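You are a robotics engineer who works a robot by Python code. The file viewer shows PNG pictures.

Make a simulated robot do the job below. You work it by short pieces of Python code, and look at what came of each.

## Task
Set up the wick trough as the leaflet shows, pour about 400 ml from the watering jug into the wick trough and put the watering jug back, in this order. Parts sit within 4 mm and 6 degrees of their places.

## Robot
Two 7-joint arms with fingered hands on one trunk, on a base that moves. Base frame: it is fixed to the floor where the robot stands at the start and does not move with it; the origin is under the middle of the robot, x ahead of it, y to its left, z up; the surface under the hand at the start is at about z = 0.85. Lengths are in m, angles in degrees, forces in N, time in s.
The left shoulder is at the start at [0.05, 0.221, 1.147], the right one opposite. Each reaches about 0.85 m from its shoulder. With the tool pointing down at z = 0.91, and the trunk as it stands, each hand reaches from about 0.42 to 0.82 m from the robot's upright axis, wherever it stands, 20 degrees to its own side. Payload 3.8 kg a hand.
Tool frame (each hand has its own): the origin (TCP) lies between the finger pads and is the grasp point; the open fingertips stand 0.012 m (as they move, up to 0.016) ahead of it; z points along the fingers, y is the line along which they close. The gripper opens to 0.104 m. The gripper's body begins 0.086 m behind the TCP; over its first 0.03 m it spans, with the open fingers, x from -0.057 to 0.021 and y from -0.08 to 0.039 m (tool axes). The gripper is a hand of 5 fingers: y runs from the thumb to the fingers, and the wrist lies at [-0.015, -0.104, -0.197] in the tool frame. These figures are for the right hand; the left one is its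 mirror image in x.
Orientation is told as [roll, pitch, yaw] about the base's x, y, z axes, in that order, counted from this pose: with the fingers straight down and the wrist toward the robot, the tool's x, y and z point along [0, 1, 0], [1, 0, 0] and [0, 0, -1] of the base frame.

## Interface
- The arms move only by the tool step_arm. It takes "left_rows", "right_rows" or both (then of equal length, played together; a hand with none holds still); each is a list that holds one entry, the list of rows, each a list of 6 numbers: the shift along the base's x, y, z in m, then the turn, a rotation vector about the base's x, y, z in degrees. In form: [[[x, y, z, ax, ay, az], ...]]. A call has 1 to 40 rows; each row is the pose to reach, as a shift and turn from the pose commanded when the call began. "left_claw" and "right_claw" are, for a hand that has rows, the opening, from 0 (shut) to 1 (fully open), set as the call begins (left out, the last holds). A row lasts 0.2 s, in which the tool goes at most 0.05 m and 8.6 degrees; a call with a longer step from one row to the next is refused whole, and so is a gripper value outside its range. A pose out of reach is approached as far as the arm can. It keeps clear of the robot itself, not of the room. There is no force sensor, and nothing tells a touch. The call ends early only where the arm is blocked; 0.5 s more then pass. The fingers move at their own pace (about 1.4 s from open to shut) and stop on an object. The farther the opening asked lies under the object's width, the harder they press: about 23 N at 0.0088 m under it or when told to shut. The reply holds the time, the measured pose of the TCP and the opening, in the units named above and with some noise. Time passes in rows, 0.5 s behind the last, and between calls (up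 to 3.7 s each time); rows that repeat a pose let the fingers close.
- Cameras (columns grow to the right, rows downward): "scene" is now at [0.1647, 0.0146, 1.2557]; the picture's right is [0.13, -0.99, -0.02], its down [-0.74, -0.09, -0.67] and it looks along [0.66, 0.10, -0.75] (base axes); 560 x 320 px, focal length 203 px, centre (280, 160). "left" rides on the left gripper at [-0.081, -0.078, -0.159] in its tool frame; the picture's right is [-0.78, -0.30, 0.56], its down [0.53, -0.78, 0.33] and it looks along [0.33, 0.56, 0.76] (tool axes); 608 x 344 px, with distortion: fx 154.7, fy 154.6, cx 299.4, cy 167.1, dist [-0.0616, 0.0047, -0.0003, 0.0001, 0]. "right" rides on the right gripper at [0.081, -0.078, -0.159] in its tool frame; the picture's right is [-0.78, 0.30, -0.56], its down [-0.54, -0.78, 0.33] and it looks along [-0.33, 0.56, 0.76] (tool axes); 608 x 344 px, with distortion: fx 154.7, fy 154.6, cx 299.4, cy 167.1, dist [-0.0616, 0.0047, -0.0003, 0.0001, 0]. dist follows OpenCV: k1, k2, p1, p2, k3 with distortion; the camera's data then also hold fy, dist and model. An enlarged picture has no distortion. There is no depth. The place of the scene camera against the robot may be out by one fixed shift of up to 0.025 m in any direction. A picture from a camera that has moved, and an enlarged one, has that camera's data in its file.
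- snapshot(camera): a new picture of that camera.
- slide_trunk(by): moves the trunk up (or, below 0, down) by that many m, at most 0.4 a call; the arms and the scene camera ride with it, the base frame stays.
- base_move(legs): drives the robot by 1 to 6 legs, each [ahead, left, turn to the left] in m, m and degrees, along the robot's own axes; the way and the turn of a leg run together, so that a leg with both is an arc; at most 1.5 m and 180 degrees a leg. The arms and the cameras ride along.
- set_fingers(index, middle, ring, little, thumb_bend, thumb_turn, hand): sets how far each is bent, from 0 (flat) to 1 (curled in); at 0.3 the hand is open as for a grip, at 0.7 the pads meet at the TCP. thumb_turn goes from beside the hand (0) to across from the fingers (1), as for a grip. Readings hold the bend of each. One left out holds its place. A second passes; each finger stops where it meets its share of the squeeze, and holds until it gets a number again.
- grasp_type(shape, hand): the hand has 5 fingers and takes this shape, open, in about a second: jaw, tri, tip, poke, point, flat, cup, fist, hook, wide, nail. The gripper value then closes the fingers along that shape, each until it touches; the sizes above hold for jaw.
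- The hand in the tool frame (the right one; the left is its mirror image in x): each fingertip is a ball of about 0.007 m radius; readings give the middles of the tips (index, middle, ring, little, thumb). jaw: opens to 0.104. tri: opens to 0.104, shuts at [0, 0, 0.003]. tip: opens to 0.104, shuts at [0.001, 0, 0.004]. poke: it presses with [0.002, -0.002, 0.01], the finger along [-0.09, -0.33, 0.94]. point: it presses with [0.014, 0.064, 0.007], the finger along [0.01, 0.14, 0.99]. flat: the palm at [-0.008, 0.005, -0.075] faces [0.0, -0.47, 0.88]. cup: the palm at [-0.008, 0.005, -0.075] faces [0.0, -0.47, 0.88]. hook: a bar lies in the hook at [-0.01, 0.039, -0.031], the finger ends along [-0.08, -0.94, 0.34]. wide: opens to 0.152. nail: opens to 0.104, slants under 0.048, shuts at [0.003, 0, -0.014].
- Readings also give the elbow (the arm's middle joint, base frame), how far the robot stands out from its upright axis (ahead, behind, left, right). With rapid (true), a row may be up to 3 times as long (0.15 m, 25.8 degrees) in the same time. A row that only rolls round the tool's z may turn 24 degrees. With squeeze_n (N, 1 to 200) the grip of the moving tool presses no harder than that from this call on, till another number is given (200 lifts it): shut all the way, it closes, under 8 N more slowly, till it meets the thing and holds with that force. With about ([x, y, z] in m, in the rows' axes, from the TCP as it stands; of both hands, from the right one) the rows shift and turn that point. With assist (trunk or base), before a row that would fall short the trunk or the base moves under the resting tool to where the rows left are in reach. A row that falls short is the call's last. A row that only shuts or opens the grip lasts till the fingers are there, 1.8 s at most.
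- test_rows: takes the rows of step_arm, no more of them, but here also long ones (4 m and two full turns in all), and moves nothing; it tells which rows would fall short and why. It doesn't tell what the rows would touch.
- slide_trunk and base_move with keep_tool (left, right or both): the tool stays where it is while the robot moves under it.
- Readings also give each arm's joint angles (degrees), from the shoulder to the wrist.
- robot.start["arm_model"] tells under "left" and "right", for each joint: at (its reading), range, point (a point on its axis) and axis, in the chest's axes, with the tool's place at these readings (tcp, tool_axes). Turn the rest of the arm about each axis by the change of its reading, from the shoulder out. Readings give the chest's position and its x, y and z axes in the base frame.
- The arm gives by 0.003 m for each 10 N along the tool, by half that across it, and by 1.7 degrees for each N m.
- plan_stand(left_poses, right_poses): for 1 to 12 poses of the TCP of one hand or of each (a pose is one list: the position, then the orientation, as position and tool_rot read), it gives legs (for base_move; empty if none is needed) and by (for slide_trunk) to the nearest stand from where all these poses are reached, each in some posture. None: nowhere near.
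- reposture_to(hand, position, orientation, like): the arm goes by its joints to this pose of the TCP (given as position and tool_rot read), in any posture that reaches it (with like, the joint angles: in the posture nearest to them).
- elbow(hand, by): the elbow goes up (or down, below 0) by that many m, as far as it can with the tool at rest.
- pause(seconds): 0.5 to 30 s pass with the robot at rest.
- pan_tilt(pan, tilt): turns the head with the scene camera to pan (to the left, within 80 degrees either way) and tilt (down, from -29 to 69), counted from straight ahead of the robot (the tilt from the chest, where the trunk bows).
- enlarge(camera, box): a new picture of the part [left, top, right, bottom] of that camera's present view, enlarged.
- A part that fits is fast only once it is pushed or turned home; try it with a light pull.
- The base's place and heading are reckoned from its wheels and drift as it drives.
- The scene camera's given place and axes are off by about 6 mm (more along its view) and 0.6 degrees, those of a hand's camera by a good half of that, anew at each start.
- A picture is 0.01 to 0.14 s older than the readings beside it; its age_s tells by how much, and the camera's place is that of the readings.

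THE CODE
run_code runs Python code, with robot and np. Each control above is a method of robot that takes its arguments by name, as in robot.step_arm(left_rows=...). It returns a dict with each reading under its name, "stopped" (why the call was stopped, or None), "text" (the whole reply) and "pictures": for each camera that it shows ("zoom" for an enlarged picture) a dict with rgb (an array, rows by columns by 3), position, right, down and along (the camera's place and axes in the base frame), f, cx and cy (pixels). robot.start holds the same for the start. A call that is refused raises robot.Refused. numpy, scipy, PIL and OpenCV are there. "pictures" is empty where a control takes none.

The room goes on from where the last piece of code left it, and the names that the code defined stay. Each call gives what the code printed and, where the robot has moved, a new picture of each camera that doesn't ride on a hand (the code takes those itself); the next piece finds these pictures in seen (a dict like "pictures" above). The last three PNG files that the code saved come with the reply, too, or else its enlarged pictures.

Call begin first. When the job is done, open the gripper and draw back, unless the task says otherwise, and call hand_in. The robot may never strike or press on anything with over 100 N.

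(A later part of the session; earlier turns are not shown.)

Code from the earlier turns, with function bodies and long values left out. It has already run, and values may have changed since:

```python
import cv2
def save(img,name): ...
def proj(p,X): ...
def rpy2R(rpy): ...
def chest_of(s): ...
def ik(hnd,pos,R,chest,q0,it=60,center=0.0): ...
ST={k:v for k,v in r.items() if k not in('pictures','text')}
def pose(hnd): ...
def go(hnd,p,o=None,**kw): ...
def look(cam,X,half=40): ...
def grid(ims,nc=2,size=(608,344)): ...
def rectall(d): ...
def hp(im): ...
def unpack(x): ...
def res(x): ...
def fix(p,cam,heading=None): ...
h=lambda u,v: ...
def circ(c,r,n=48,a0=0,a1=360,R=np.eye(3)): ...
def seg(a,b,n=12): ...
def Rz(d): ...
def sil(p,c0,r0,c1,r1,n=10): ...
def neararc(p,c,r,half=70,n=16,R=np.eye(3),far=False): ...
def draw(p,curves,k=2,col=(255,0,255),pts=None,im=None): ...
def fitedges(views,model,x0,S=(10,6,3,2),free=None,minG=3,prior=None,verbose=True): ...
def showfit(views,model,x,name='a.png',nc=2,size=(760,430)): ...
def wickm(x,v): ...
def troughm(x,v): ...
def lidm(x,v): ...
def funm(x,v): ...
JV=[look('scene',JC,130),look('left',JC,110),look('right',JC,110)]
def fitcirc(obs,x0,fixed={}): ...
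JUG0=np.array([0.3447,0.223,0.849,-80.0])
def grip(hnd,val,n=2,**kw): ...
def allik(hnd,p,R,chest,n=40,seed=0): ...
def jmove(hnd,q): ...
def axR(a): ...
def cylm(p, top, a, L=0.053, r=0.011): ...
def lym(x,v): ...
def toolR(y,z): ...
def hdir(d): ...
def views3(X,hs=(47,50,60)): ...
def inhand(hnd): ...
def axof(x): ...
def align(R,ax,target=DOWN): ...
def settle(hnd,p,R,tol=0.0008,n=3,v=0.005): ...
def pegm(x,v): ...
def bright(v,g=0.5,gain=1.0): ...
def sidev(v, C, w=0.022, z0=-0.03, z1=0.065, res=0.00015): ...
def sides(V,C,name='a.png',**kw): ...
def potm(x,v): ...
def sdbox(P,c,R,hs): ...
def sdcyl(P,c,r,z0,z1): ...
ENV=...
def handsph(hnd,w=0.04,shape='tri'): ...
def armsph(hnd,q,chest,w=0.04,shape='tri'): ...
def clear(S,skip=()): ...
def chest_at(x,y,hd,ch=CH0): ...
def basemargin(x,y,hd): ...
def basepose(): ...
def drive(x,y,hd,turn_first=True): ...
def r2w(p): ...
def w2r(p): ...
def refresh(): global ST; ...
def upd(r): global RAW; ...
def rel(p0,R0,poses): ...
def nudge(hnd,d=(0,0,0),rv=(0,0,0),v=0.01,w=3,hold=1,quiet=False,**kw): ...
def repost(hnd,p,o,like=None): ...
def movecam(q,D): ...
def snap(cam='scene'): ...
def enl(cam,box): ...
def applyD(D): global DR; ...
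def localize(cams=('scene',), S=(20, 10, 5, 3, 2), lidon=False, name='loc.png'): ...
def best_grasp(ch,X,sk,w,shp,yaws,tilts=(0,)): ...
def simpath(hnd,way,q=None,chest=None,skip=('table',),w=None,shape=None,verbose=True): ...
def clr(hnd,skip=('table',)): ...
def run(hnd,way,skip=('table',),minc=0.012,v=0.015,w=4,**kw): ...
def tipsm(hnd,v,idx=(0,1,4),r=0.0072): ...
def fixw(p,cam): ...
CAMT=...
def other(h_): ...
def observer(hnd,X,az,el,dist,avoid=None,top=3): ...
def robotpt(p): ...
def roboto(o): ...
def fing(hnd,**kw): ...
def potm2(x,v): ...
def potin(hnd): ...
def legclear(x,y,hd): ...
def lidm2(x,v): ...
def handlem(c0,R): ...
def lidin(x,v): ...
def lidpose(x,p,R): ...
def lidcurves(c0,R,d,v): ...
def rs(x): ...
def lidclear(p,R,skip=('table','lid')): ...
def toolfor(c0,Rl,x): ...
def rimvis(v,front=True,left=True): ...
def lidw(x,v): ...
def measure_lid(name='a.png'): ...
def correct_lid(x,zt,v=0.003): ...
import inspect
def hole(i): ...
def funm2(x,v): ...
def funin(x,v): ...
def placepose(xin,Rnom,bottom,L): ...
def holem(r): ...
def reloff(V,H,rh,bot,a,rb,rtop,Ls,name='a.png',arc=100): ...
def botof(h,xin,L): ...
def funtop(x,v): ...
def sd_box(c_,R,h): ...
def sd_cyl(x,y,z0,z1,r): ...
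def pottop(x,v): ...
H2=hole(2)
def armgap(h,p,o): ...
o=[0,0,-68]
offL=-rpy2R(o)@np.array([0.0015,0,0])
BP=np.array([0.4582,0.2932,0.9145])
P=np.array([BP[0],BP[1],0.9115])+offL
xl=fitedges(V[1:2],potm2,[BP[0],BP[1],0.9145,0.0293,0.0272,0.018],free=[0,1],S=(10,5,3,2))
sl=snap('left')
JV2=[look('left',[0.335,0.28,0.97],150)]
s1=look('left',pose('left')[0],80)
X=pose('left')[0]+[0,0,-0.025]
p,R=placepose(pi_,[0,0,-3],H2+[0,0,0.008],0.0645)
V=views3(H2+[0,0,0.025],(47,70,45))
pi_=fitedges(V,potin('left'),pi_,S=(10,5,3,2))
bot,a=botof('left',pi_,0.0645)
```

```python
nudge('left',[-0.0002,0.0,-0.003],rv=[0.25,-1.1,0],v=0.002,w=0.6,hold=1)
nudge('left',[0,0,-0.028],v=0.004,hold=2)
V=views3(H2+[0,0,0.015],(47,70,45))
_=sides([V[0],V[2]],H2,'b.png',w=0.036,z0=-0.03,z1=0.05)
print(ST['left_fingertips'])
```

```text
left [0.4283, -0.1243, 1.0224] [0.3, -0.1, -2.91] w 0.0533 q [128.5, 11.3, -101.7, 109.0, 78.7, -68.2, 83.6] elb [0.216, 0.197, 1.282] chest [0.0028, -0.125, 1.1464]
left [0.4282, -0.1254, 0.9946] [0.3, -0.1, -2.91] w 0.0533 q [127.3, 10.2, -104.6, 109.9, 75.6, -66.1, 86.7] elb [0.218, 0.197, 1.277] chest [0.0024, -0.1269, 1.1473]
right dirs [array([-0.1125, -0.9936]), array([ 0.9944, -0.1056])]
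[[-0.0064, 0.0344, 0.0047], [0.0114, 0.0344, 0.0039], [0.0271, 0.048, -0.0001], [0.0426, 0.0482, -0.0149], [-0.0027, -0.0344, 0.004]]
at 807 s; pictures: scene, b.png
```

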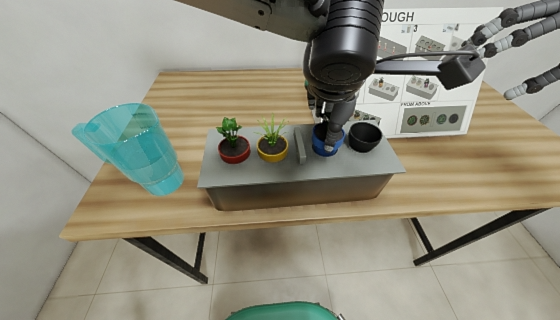

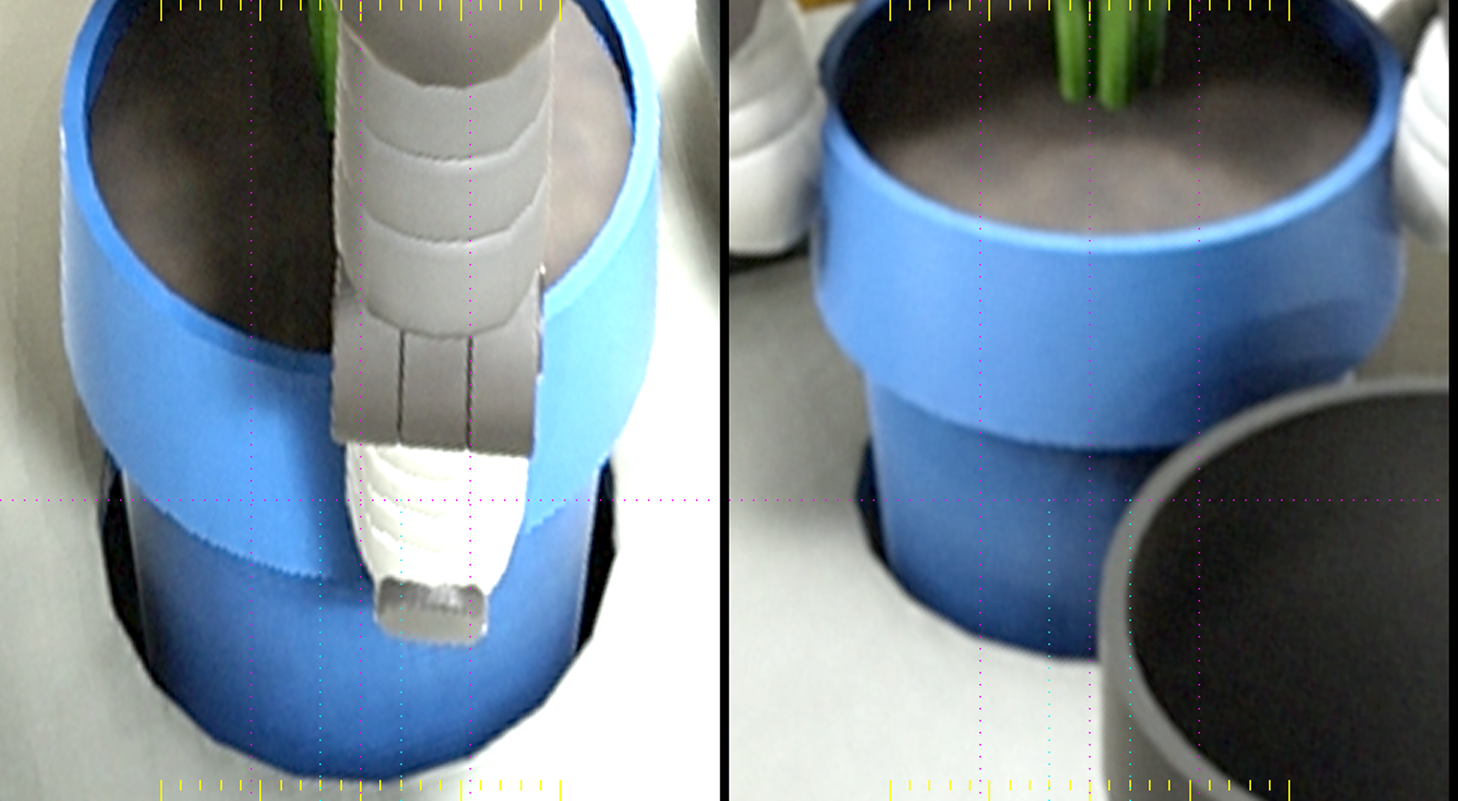

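```python
nudge('left',[0.0,0.0002,-0.019],v=0.003,hold=2)
V=views3(H2+[0,0,0.012],(47,70,45))
_=sides([V[0],V[2]],H2,'a.png',w=0.036,z0=-0.04,z1=0.04)
for i in range(2):
    nudge('left',[0,0.0,-0.003],v=0.0015,hold=2); print(ST['left_fingertips'])
V=views3(H2+[0,0,0.012],(47,70,45))
_=sides([V[0],V[2]],H2,'b.png',w=0.036,z0=-0.04,z1=0.04)
```

```text
left [0.4284, -0.1251, 0.9752] [0.3, -0.1, -2.91] w 0.0533 q [125.6, 9.6, -106.2, 110.4, 72.8, -65.4, 88.6] elb [0.222, 0.193, 1.269] chest [0.0024, -0.1268, 1.1474]
right dirs [array([-0.1129, -0.9936]), array([ 0.9944, -0.1057])]
left [0.4293, -0.1236, 0.973] [0.3, -0.1, -2.91] w 0.0533 q [125.3, 9.6, -106.4, 110.5, 72.3, -65.3, 88.9] elb [0.225, 0.194, 1.266] chest [0.0024, -0.1268, 1.1473]
[[-0.0064, 0.0344, 0.0047], [0.0114, 0.0344, 0.0039], [0.0271, 0.048, -0.0001], [0.0426, 0.0482, -0.0149], [-0.0027, -0.0344, 0.004]]
left [0.4292, -0.1244, 0.9723] [0.3, -0.2, -2.91] w 0.0533 q [125.1, 9.5, -106.6, 110.4, 72.1, -65.2, 88.9] elb [0.225, 0.193, 1.267] chest [0.002, -0.1268, 1.1474]
[[-0.0064, 0.0344, 0.0047], [0.0114, 0.0344, 0.0039], [0.0271, 0.048, -0.0001], [0.0426, 0.0482, -0.0149], [-0.0031, -0.0352, 0.004]]
right dirs [array([-0.1127, -0.9936]), array([ 0.9943, -0.1065])]
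at 811 s; pictures: scene, a.png, b.png
```

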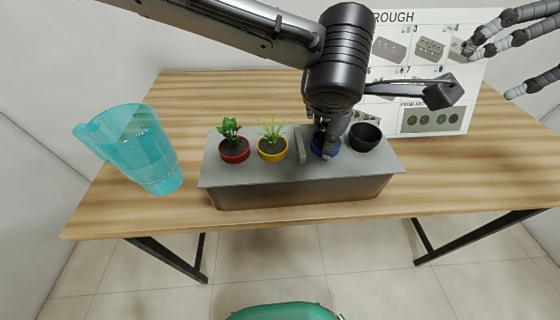

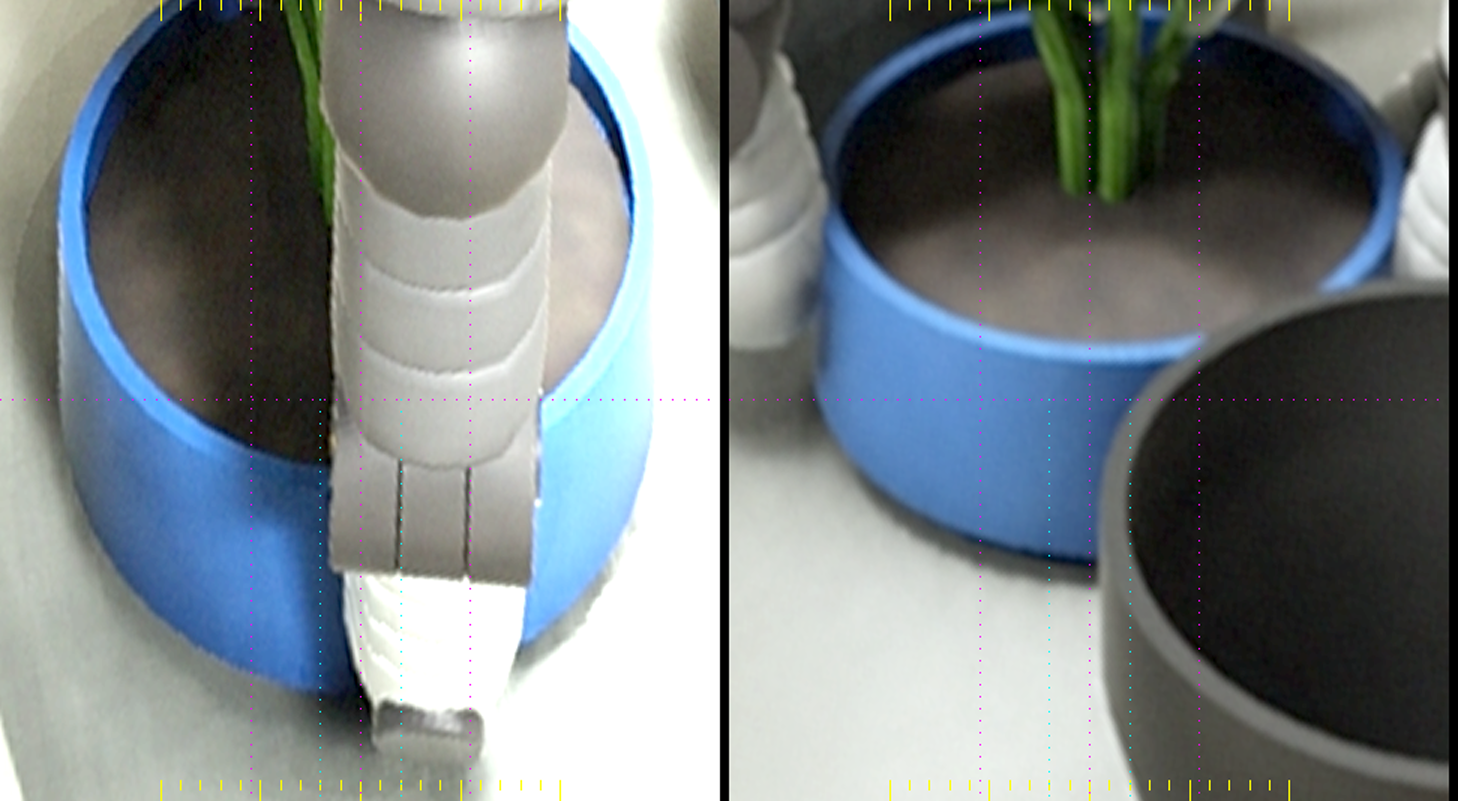

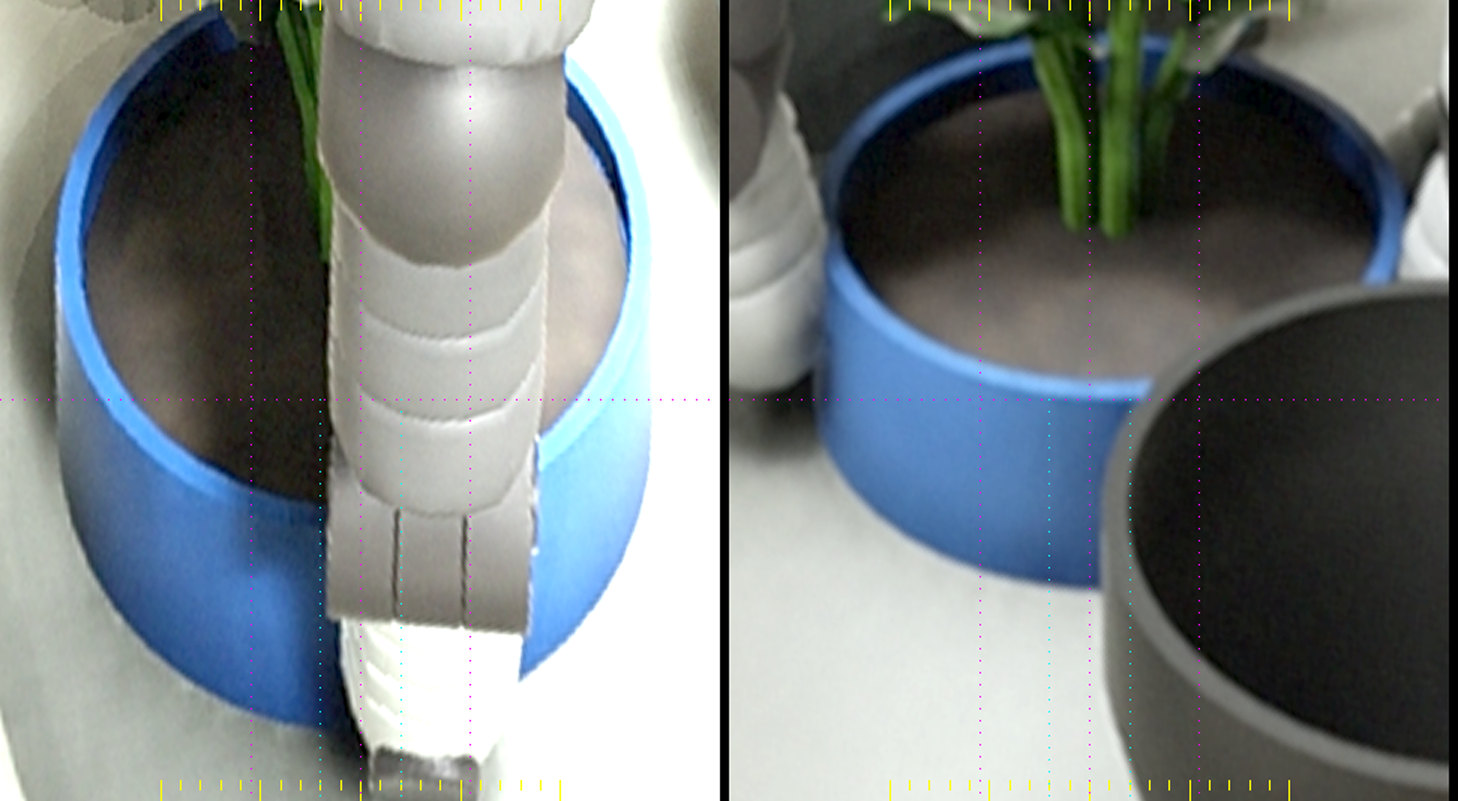

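```python
nudge('left',[0,0,0.001],v=0.0015,hold=1)
fing('left',index=0.38,middle=0.38,thumb_bend=0.37)
nudge('left',[0,0.0,0.03],v=0.005,hold=0)
nudge('left',[0,0.0,0.11],v=0.010,hold=1)
ENV['blue']=sd_cyl(H2[0],H2[1],0.95,1.03,0.030)
V=views3(H2+[0,0,0.02],(47,60,45))
pt=fitedges(V[:2],pottop,[H2[0],H2[1],0.9725,0,0],S=(10,5,3,2)); print(pt[:3]-H2)
showfit(V,pottop,pt)
run('left',[([0.50,0.0,1.14],[0,0,-15]),([0.50,0.20,1.14],[0,0,-45])],v=0.02)
z=look('scene',[0.413,-0.0737,0.97],125)
z2=look('scene',[0.68,-0.30,0.985],90)
save(grid([z['rgb'],z2['rgb']],1,(1120,640)),'b.png')
```

```text
left [0.428, -0.1232, 0.9719] [0.3, -0.1, -2.91] w 0.0533 q [125.2, 9.6, -106.5, 110.7, 72.1, -65.2, 89.0] elb [0.226, 0.194, 1.265] chest [0.0023, -0.1268, 1.1473]
left fingers w 0.0848 bend [0.38, 0.38, 0.39, 0.39, 0.38, 0.99] tips [[-0.0058, 0.0478, 0.0039], [0.0106, 0.0483, 0.0043], [0.0271, 0.048, -0.0001], [0.0426, 0.0482, -0.0149], [0.001, -0.0516, 0.003]]
left [0.429, -0.1245, 1.0008] [0.3, -0.1, -2.91] w 0.0843 q [128.0, 10.3, -104.1, 109.7, 76.7, -66.5, 86.0] elb [0.217, 0.197, 1.281] chest [0.0026, -0.1253, 1.1475]
left [0.4281, -0.1243, 1.109] [0.3, -0.1, -2.91] w 0.0843 q [135.1, 12.1, -94.7, 102.4, 90.0, -73.8, 74.2] elb [0.193, 0.198, 1.312] chest [0.0024, -0.1252, 1.1473]
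fit [ 0.4304 -0.1222  0.9694 -0.4281 -1.5989] n 121 med|e| 0.66
[0.002  0.0014 0.0149]
[0.5  0.   1.14] [  0.   0. -15.] err 0.0001 q [128.  27. -94.  92.  95. -68.  37.] elb [0.17 0.27 1.27] clear 0.073 yel 11
[0.5  0.2  1.14] [  0.   0. -45.] err 0.0001 q [117.  44. -84.  73. 116. -78. -29.] elb [0.13 0.33 1.22] clear 0.096 yel 11
left [0.4991, -0.0006, 1.1413] [0.1, -0.3, -14.91] w 0.0843 q [127.1, 27.4, -92.4, 92.7, 94.0, -69.0, 37.5] elb [0.175, 0.271, 1.271] chest [0.0039, -0.1258, 1.1476]
left [0.5005, 0.201, 1.1417] [-0.1, 0.0, -45.11] w 0.0843 q [115.2, 43.5, -82.3, 72.6, 114.7, -79.5, -28.7] elb [0.139, 0.332, 1.212] chest [0.0041, -0.1258, 1.1472]
clear now 0.116 jug 11
at 823 s; pictures: scene, a.png, b.png
```

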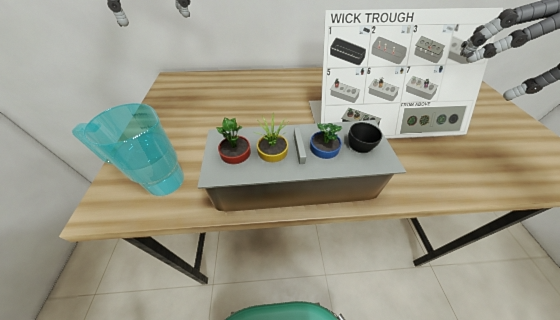

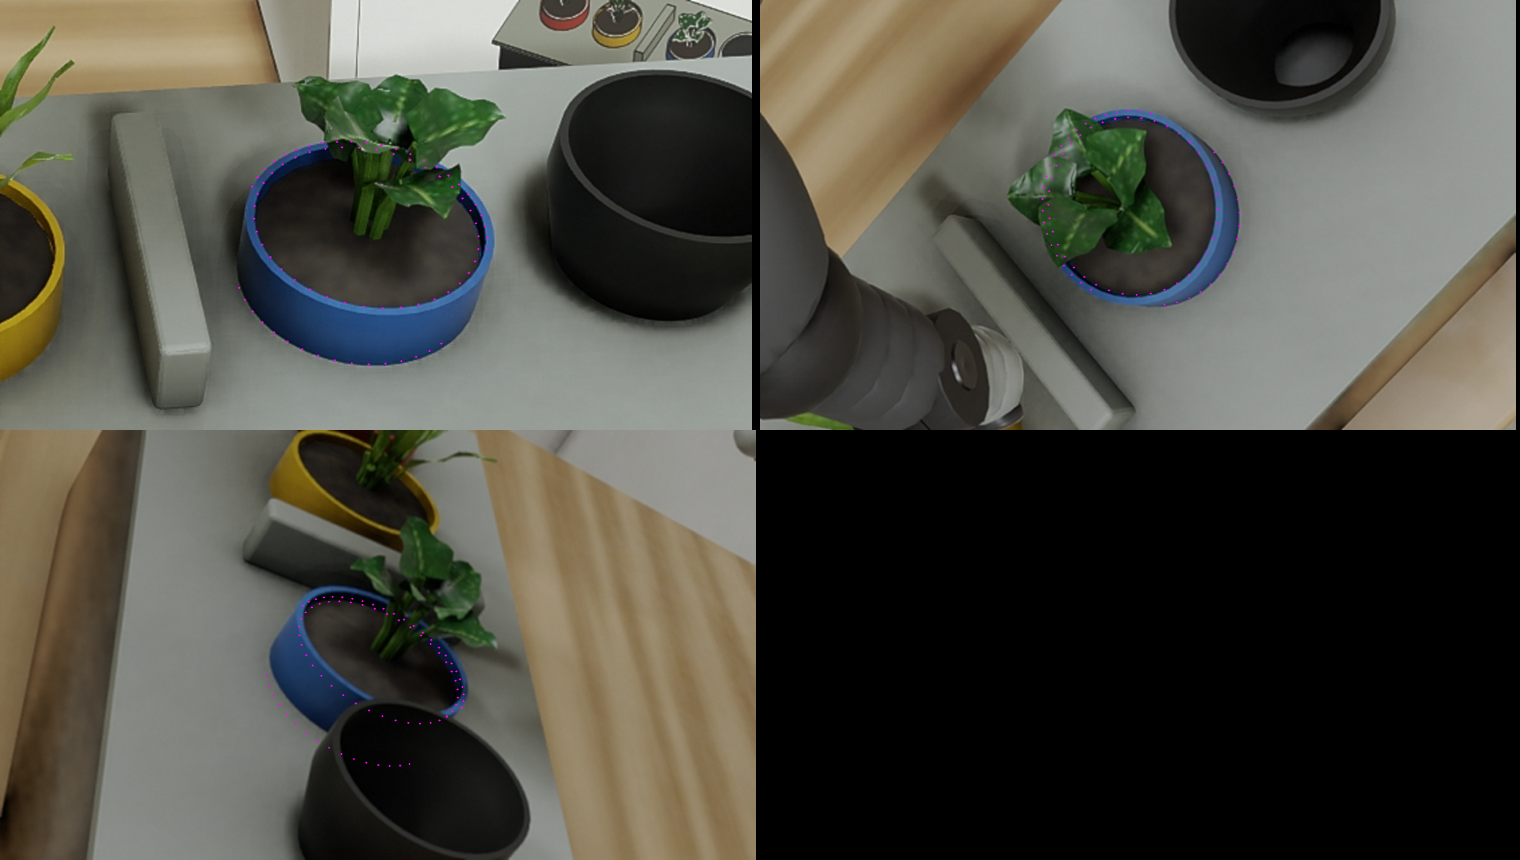

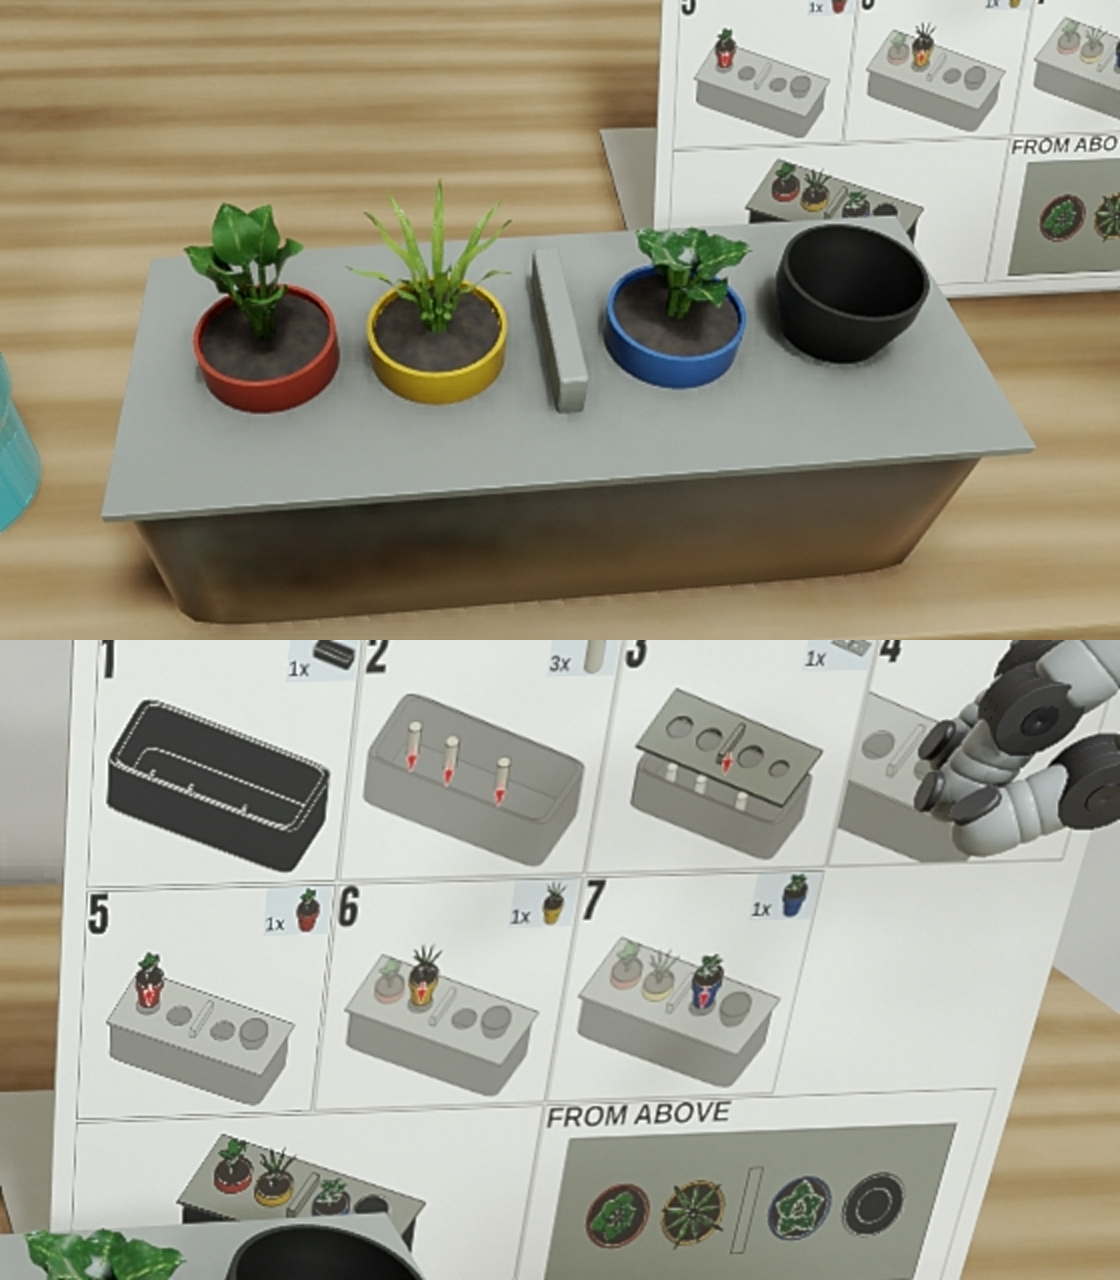

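```python
JX=np.array([JUG0[0],JUG0[1],0.945])
print(len(JV),[v['position'] for v in JV])
save(grid([v['rgb'] for v in JV],2,(760,430)),'a.png')
def observer2(hnd,X,az,el,dist,top=3,umin=-1.5,umax=0.1,wmax=0.7):
    X=np.array(X); C=X+dist*(hdir(az)*np.cos(np.radians(el))+[0,0,np.sin(np.radians(el))]); ch=chest_of(ST); q0=np.array(ST[hnd+'_joint angles']); sg=1 if hnd=='right' else -1
    out=[]
    for yaw in range(-30,181,15):
      for pit in(15,0,-15,-30,-45,-60,-75):
        for rol in(-40,-20,0,20,40,60):
            o=[sg*rol,pit,sg*yaw]; R=rpy2R(o); v=CAMT[hnd][1]@R.T@(X-C)
            if v[2]<=0: continue
            u=sg*v[0]/v[2]; w_=v[1]/v[2]
            if not(umin<u<umax and abs(w_)<wmax): continue
            p=C-R@CAMT[hnd][0]
            if p[2]<0.90: continue
            q,e=ik(hnd,p,R,ch,q0,30)
            if e>1e-3: continue
            S=armsph(hnd,q,ch,ST[hnd+'_width'],'jaw'); cl=clear(S)
            out.append((min(cl[0],0.06)-np.abs(q-q0).sum()*4e-5,p,o,round(float(cl[0]),3),cl[1],round(float(u),2),round(float(w_),2),q.round(0)))
    out.sort(key=lambda a:-a[0])
    for a in out[:top]: print('obs',a[1:])
    return out[0][1:3] if out else None
for az,el,d in[(40,25,0.24),(60,20,0.24),(20,35,0.24)]:
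    print(az,el,d); observer2('left',JX,az,el,d)
```

```text
7 [array([0.1105, 0.0691, 1.2583]), array([0.4518, 0.1516, 1.3744]), array([ 0.3708, -0.1466,  1.3789]), array([0.1396, 0.0257, 1.2543]), array([0.1105, 0.0691, 1.2583]), array([0.4355, 0.1634, 1.3865]), array([ 0.3498, -0.0835,  1.3211])]
40 25 0.24
60 20 0.24
obs (array([0.472 , 0.2371, 0.9573]), [40, 0, -150], -0.007, 'jug', 0.04, -0.4, array([  93.,   33.,  -82.,   40.,  132., -113., -164.]))
20 35 0.24
obs (array([0.4879, 0.144 , 0.961 ]), [20, 0, -165], 0.005, 'lid', -0.2, -0.61, array([ 109.,   10., -123.,   34.,  150., -113., -166.]))
obs (array([0.4751, 0.1918, 0.9237]), [0, 0, -165], 0.0, 'lid', -0.02, -0.44, array([ 110.,    4., -142.,   33.,  150., -112., -165.]))
at 823 s; pictures: a.png
```

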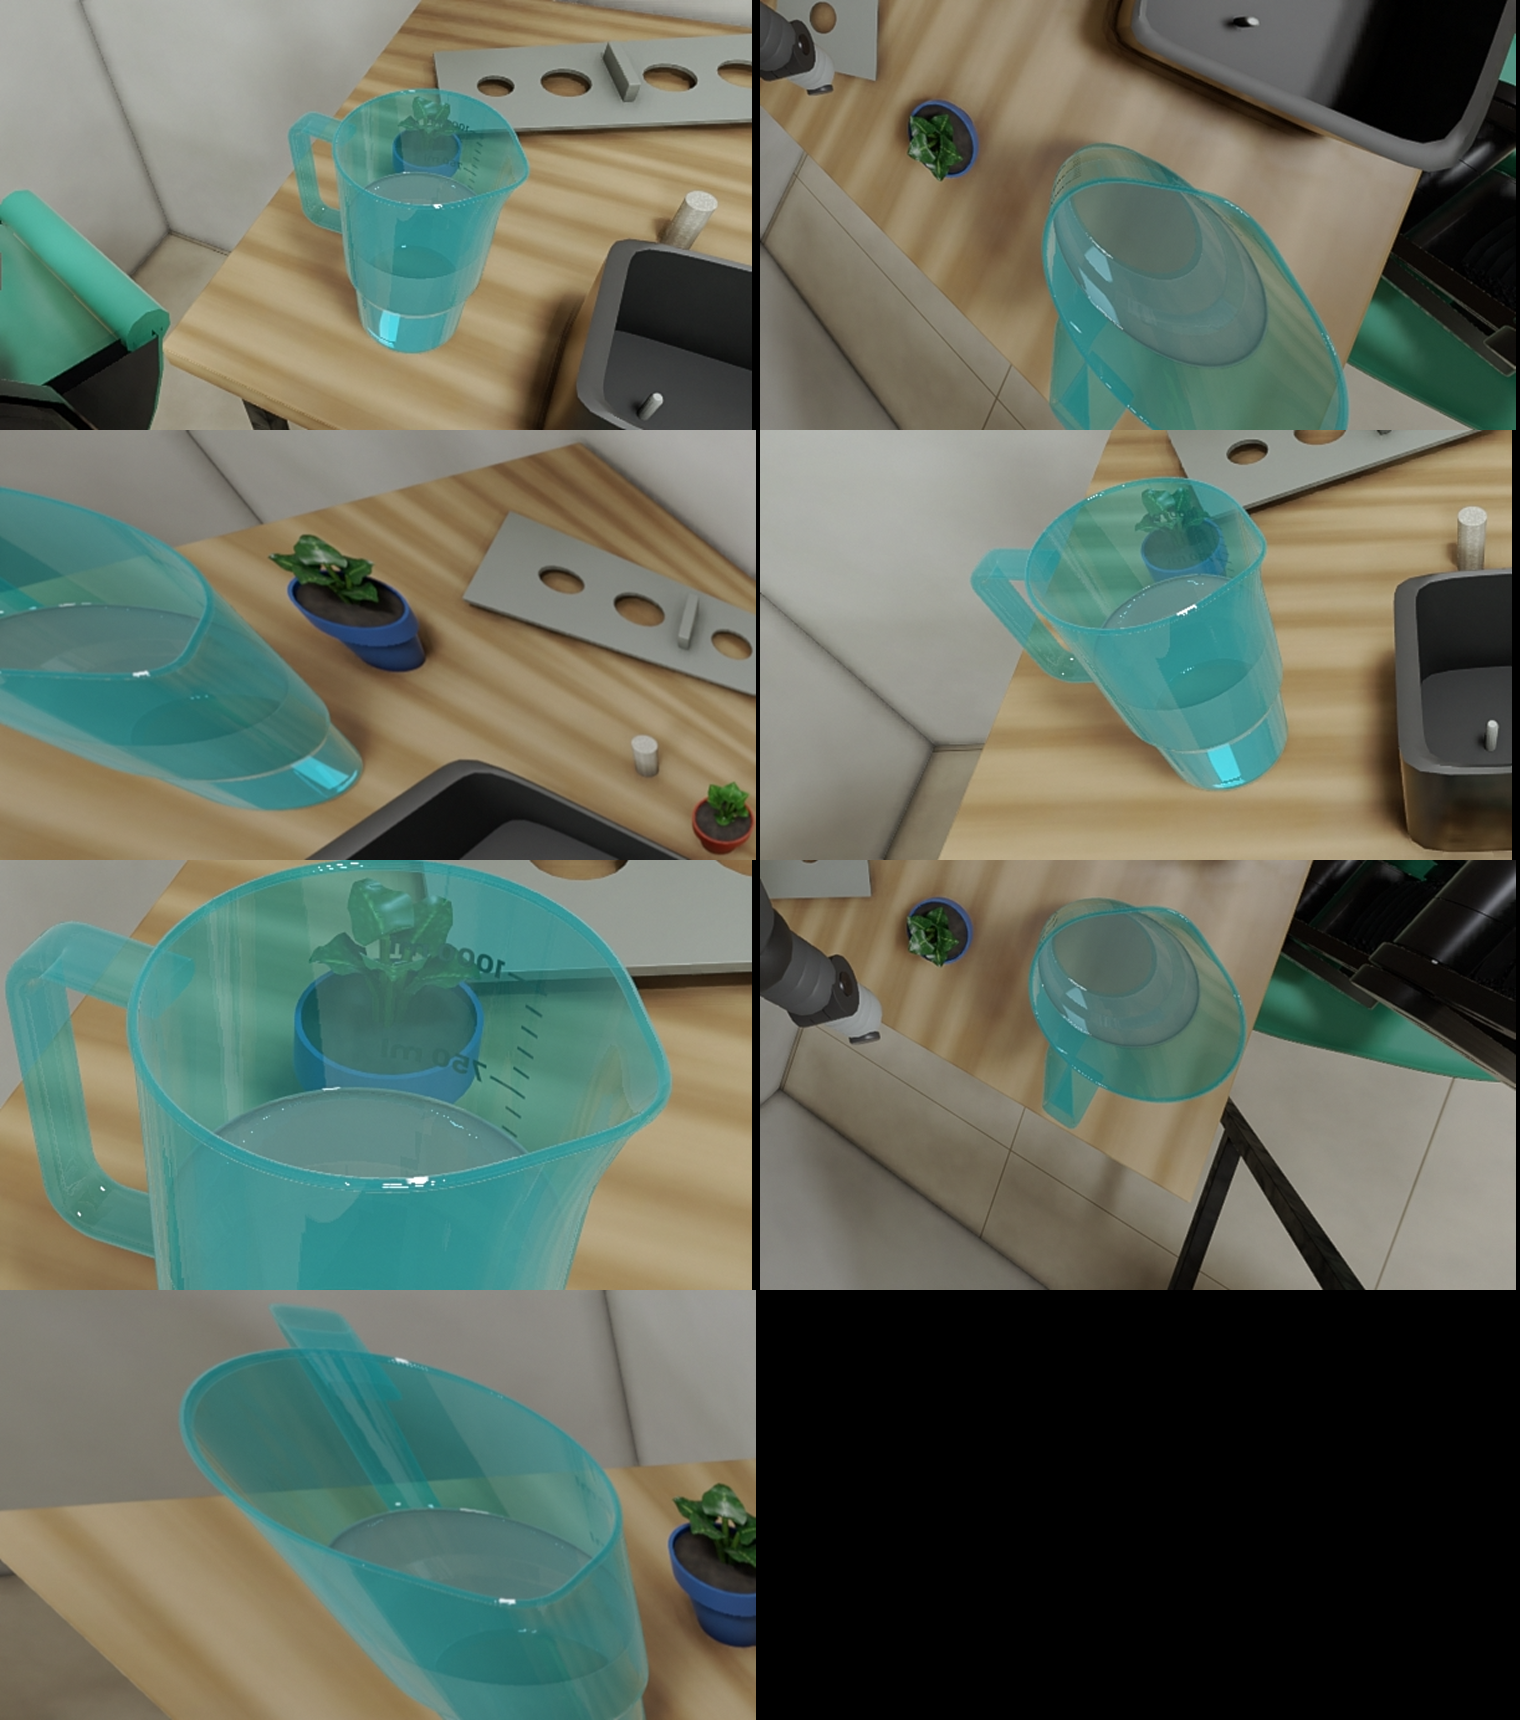

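```python
JX=np.array([JUG0[0],JUG0[1],0.94])
vs=look('scene',JX,100); vl=look('left',JX,90); vr=look('right',JX,45)
def jugm(x,v):
    cx,cy,r0,r1,h1,r2,h2,r3,H,rw,hw=x; c_=lambda h:np.array([cx,cy,0.85+h])
    ang=np.radians(np.arange(-25,226,6.)); rim=c_(H)+r3*np.c_[np.cos(ang),np.sin(ang),0*ang]
    rb=r2+(r3-0.0015-r2)*(0.12-h2)/(H-h2)
    return [neararc(v,c_(0.001),r0,75),neararc(v,c_(h2),r2,75),rim,neararc(v,c_(hw),rw,60,24,far=True)]+sil(v,c_(0.003),r0,c_(h1),r1)+sil(v,c_(h2+0.003),r2,c_(0.12),rb)
x0=[JUG0[0],JUG0[1],0.0375,0.041,0.04,0.0465,0.046,0.054,0.1765,0.049,0.1085]
VV=[JV[0],JV[3],vs,vl]
showfit(VV,jugm,x0)
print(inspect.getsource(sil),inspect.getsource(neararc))
```

```text
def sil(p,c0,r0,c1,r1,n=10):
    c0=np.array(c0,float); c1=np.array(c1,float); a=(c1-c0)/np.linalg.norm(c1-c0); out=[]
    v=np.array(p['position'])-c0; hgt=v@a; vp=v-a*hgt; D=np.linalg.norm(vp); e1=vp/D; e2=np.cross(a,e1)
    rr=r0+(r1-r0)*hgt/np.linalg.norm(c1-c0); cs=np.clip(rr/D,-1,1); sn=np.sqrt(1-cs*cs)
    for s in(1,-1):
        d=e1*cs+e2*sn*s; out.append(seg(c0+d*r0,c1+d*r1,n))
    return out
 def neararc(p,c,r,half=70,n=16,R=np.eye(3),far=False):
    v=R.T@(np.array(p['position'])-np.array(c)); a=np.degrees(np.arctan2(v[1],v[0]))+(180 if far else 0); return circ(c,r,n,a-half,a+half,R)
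at 823 s; pictures: a.png
```

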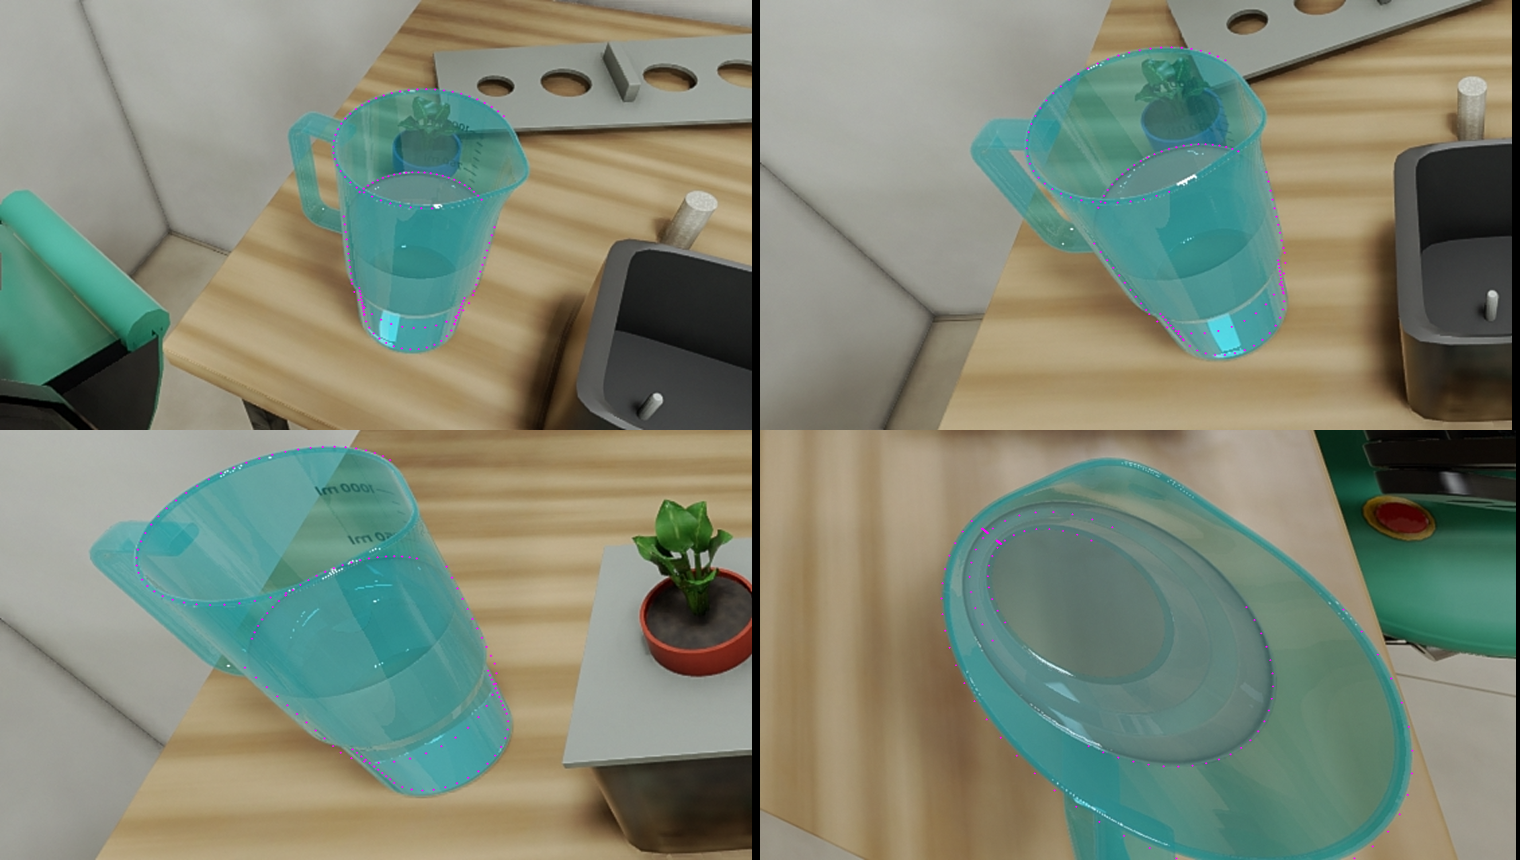

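```python
x0=[JUG0[0],JUG0[1],0.0385,0.0425,0.052,0.0475,0.058,0.054,0.1765,0.049,0.1085]
VV=[JV[0],JV[3],vs]
jx=fitedges(VV,jugm,x0,S=(6,4,3,2),free=[0,1,2,3,5,6,7,8,9,10],minG=2)
save(grid([draw(v,jugm(jx,v)) for v in VV+[JV[4]]],2,(900,514)),'a.png')
```

```text
fit [0.344  0.2235 0.0407 0.0442 0.052  0.0501 0.0679 0.0528 0.1777 0.0503 0.1075] n 401 med|e| 0.28
at 823 s; pictures: a.png
```

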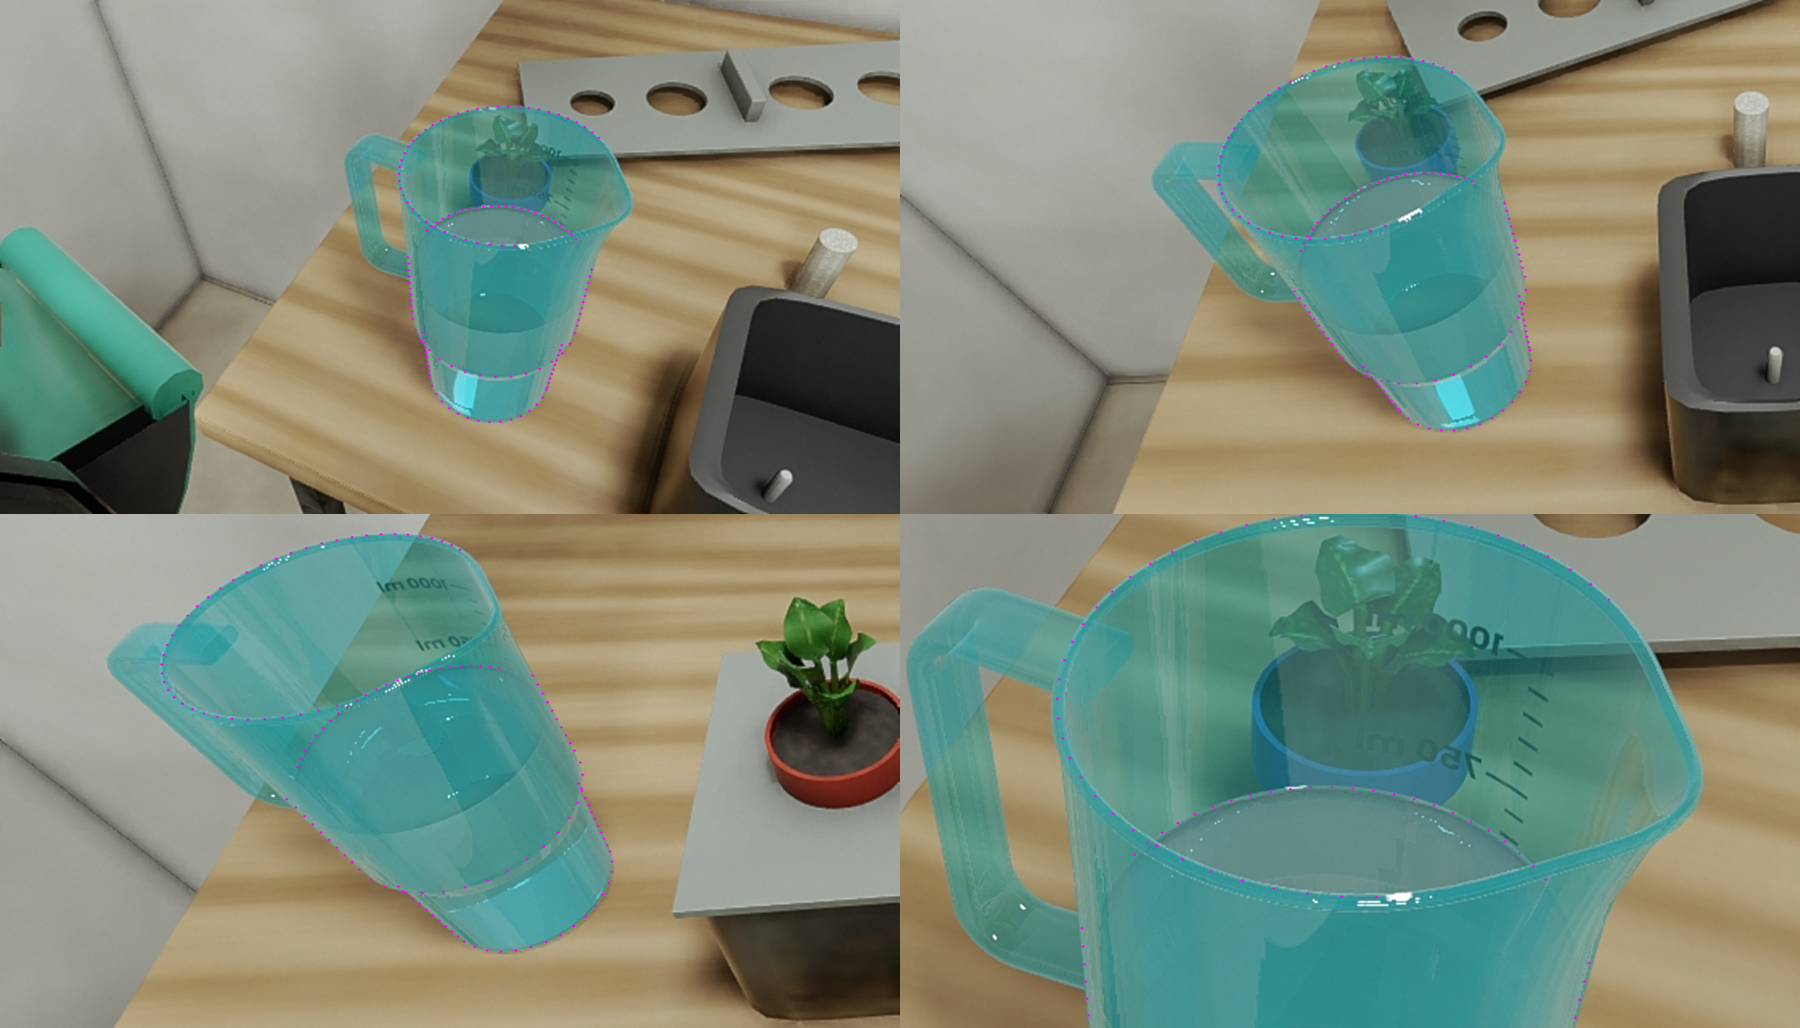

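```python
def rout(h): return np.interp(h,[0,0.061,0.066,0.1775],[0.0407,0.0448,0.0500,0.0520])
def unwrap(v,C,R,a0,a1,h0,h1,dr=0.0,res=0.0002,gain=True):
    an=np.radians(np.arange(a0,a1,np.degrees(res/0.05))); hs=np.arange(h1,h0,-res); A,Hh=np.meshgrid(an,hs); r=rout(Hh)+dr
    P=np.c_[(r*np.cos(A)).ravel(),(r*np.sin(A)).ravel(),Hh.ravel()]@R.T+C
    uv=proj(v,P).reshape(A.shape+(2,)).astype(np.float32)-0.5
    im=cv2.remap(np.ascontiguousarray(v['rgb']),uv[...,0],uv[...,1],cv2.INTER_CUBIC).astype(np.float32)
    if gain:
        lo,hi=np.percentile(im.mean(2),[0.5,99.5]); im=(im-lo*0.8)/(hi*1.15-lo*0.8)*255
    im=np.clip(im,0,255).astype(np.uint8).copy()
    for k in range(int(np.ceil(h0*1000/2))*2,int(h1*1000),2):
        y=int(round((h1-k/1000)/res))
        if y<im.shape[0]:
            im[y,:(16 if k%10==0 else 7)]=(255,0,255); im[y,-(16 if k%10==0 else 7):]=(255,0,255)
            if k%10==0: cv2.putText(im,str(k),(18,y+4),cv2.FONT_HERSHEY_SIMPLEX,0.4,(255,255,0),1)
    return im
C=np.array([jx[0],jx[1],0.85])
ims=[unwrap(v,C,np.eye(3),-40,40,0.03,0.18) for v in (JV[4],vs,JV[5],vr)]
save(np.hstack(ims),'a.png')
# handle: picture resampled on the jug's mid-plane
def plane(v,C,e,u0,u1,z0,z1,res=0.0002):
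    U,Z=np.meshgrid(np.arange(u0,u1,res),np.arange(z1,z0,-res)); P=C+U.ravel()[:,None]*e+Z.ravel()[:,None]*np.array([0,0,1.])
    uv=proj(v,P).reshape(U.shape+(2,)).astype(np.float32)-0.5; im=cv2.remap(np.ascontiguousarray(v['rgb']),uv[...,0],uv[...,1],cv2.INTER_CUBIC).copy()
    for k in range(-200,201,10):
        x=int(round((k/1000-u0)/res)); y=int(round((z1-k/1000)/res))
        if 0<=x<im.shape[1]: im[::10,x]=(255,0,255); cv2.putText(im,str(k),(x-10,12),0,0.35,(255,255,0),1)
        if 0<=y<im.shape[0]: im[y,::10]=(255,0,255); cv2.putText(im,str(k),(2,y+4),0,0.35,(255,255,0),1)
    return im
save(plane(JV[0],C,hdir(-80),-0.105,0.075,-0.005,0.19),'b.png')
```

```text
at 823 s; pictures: a.png, b.png
```

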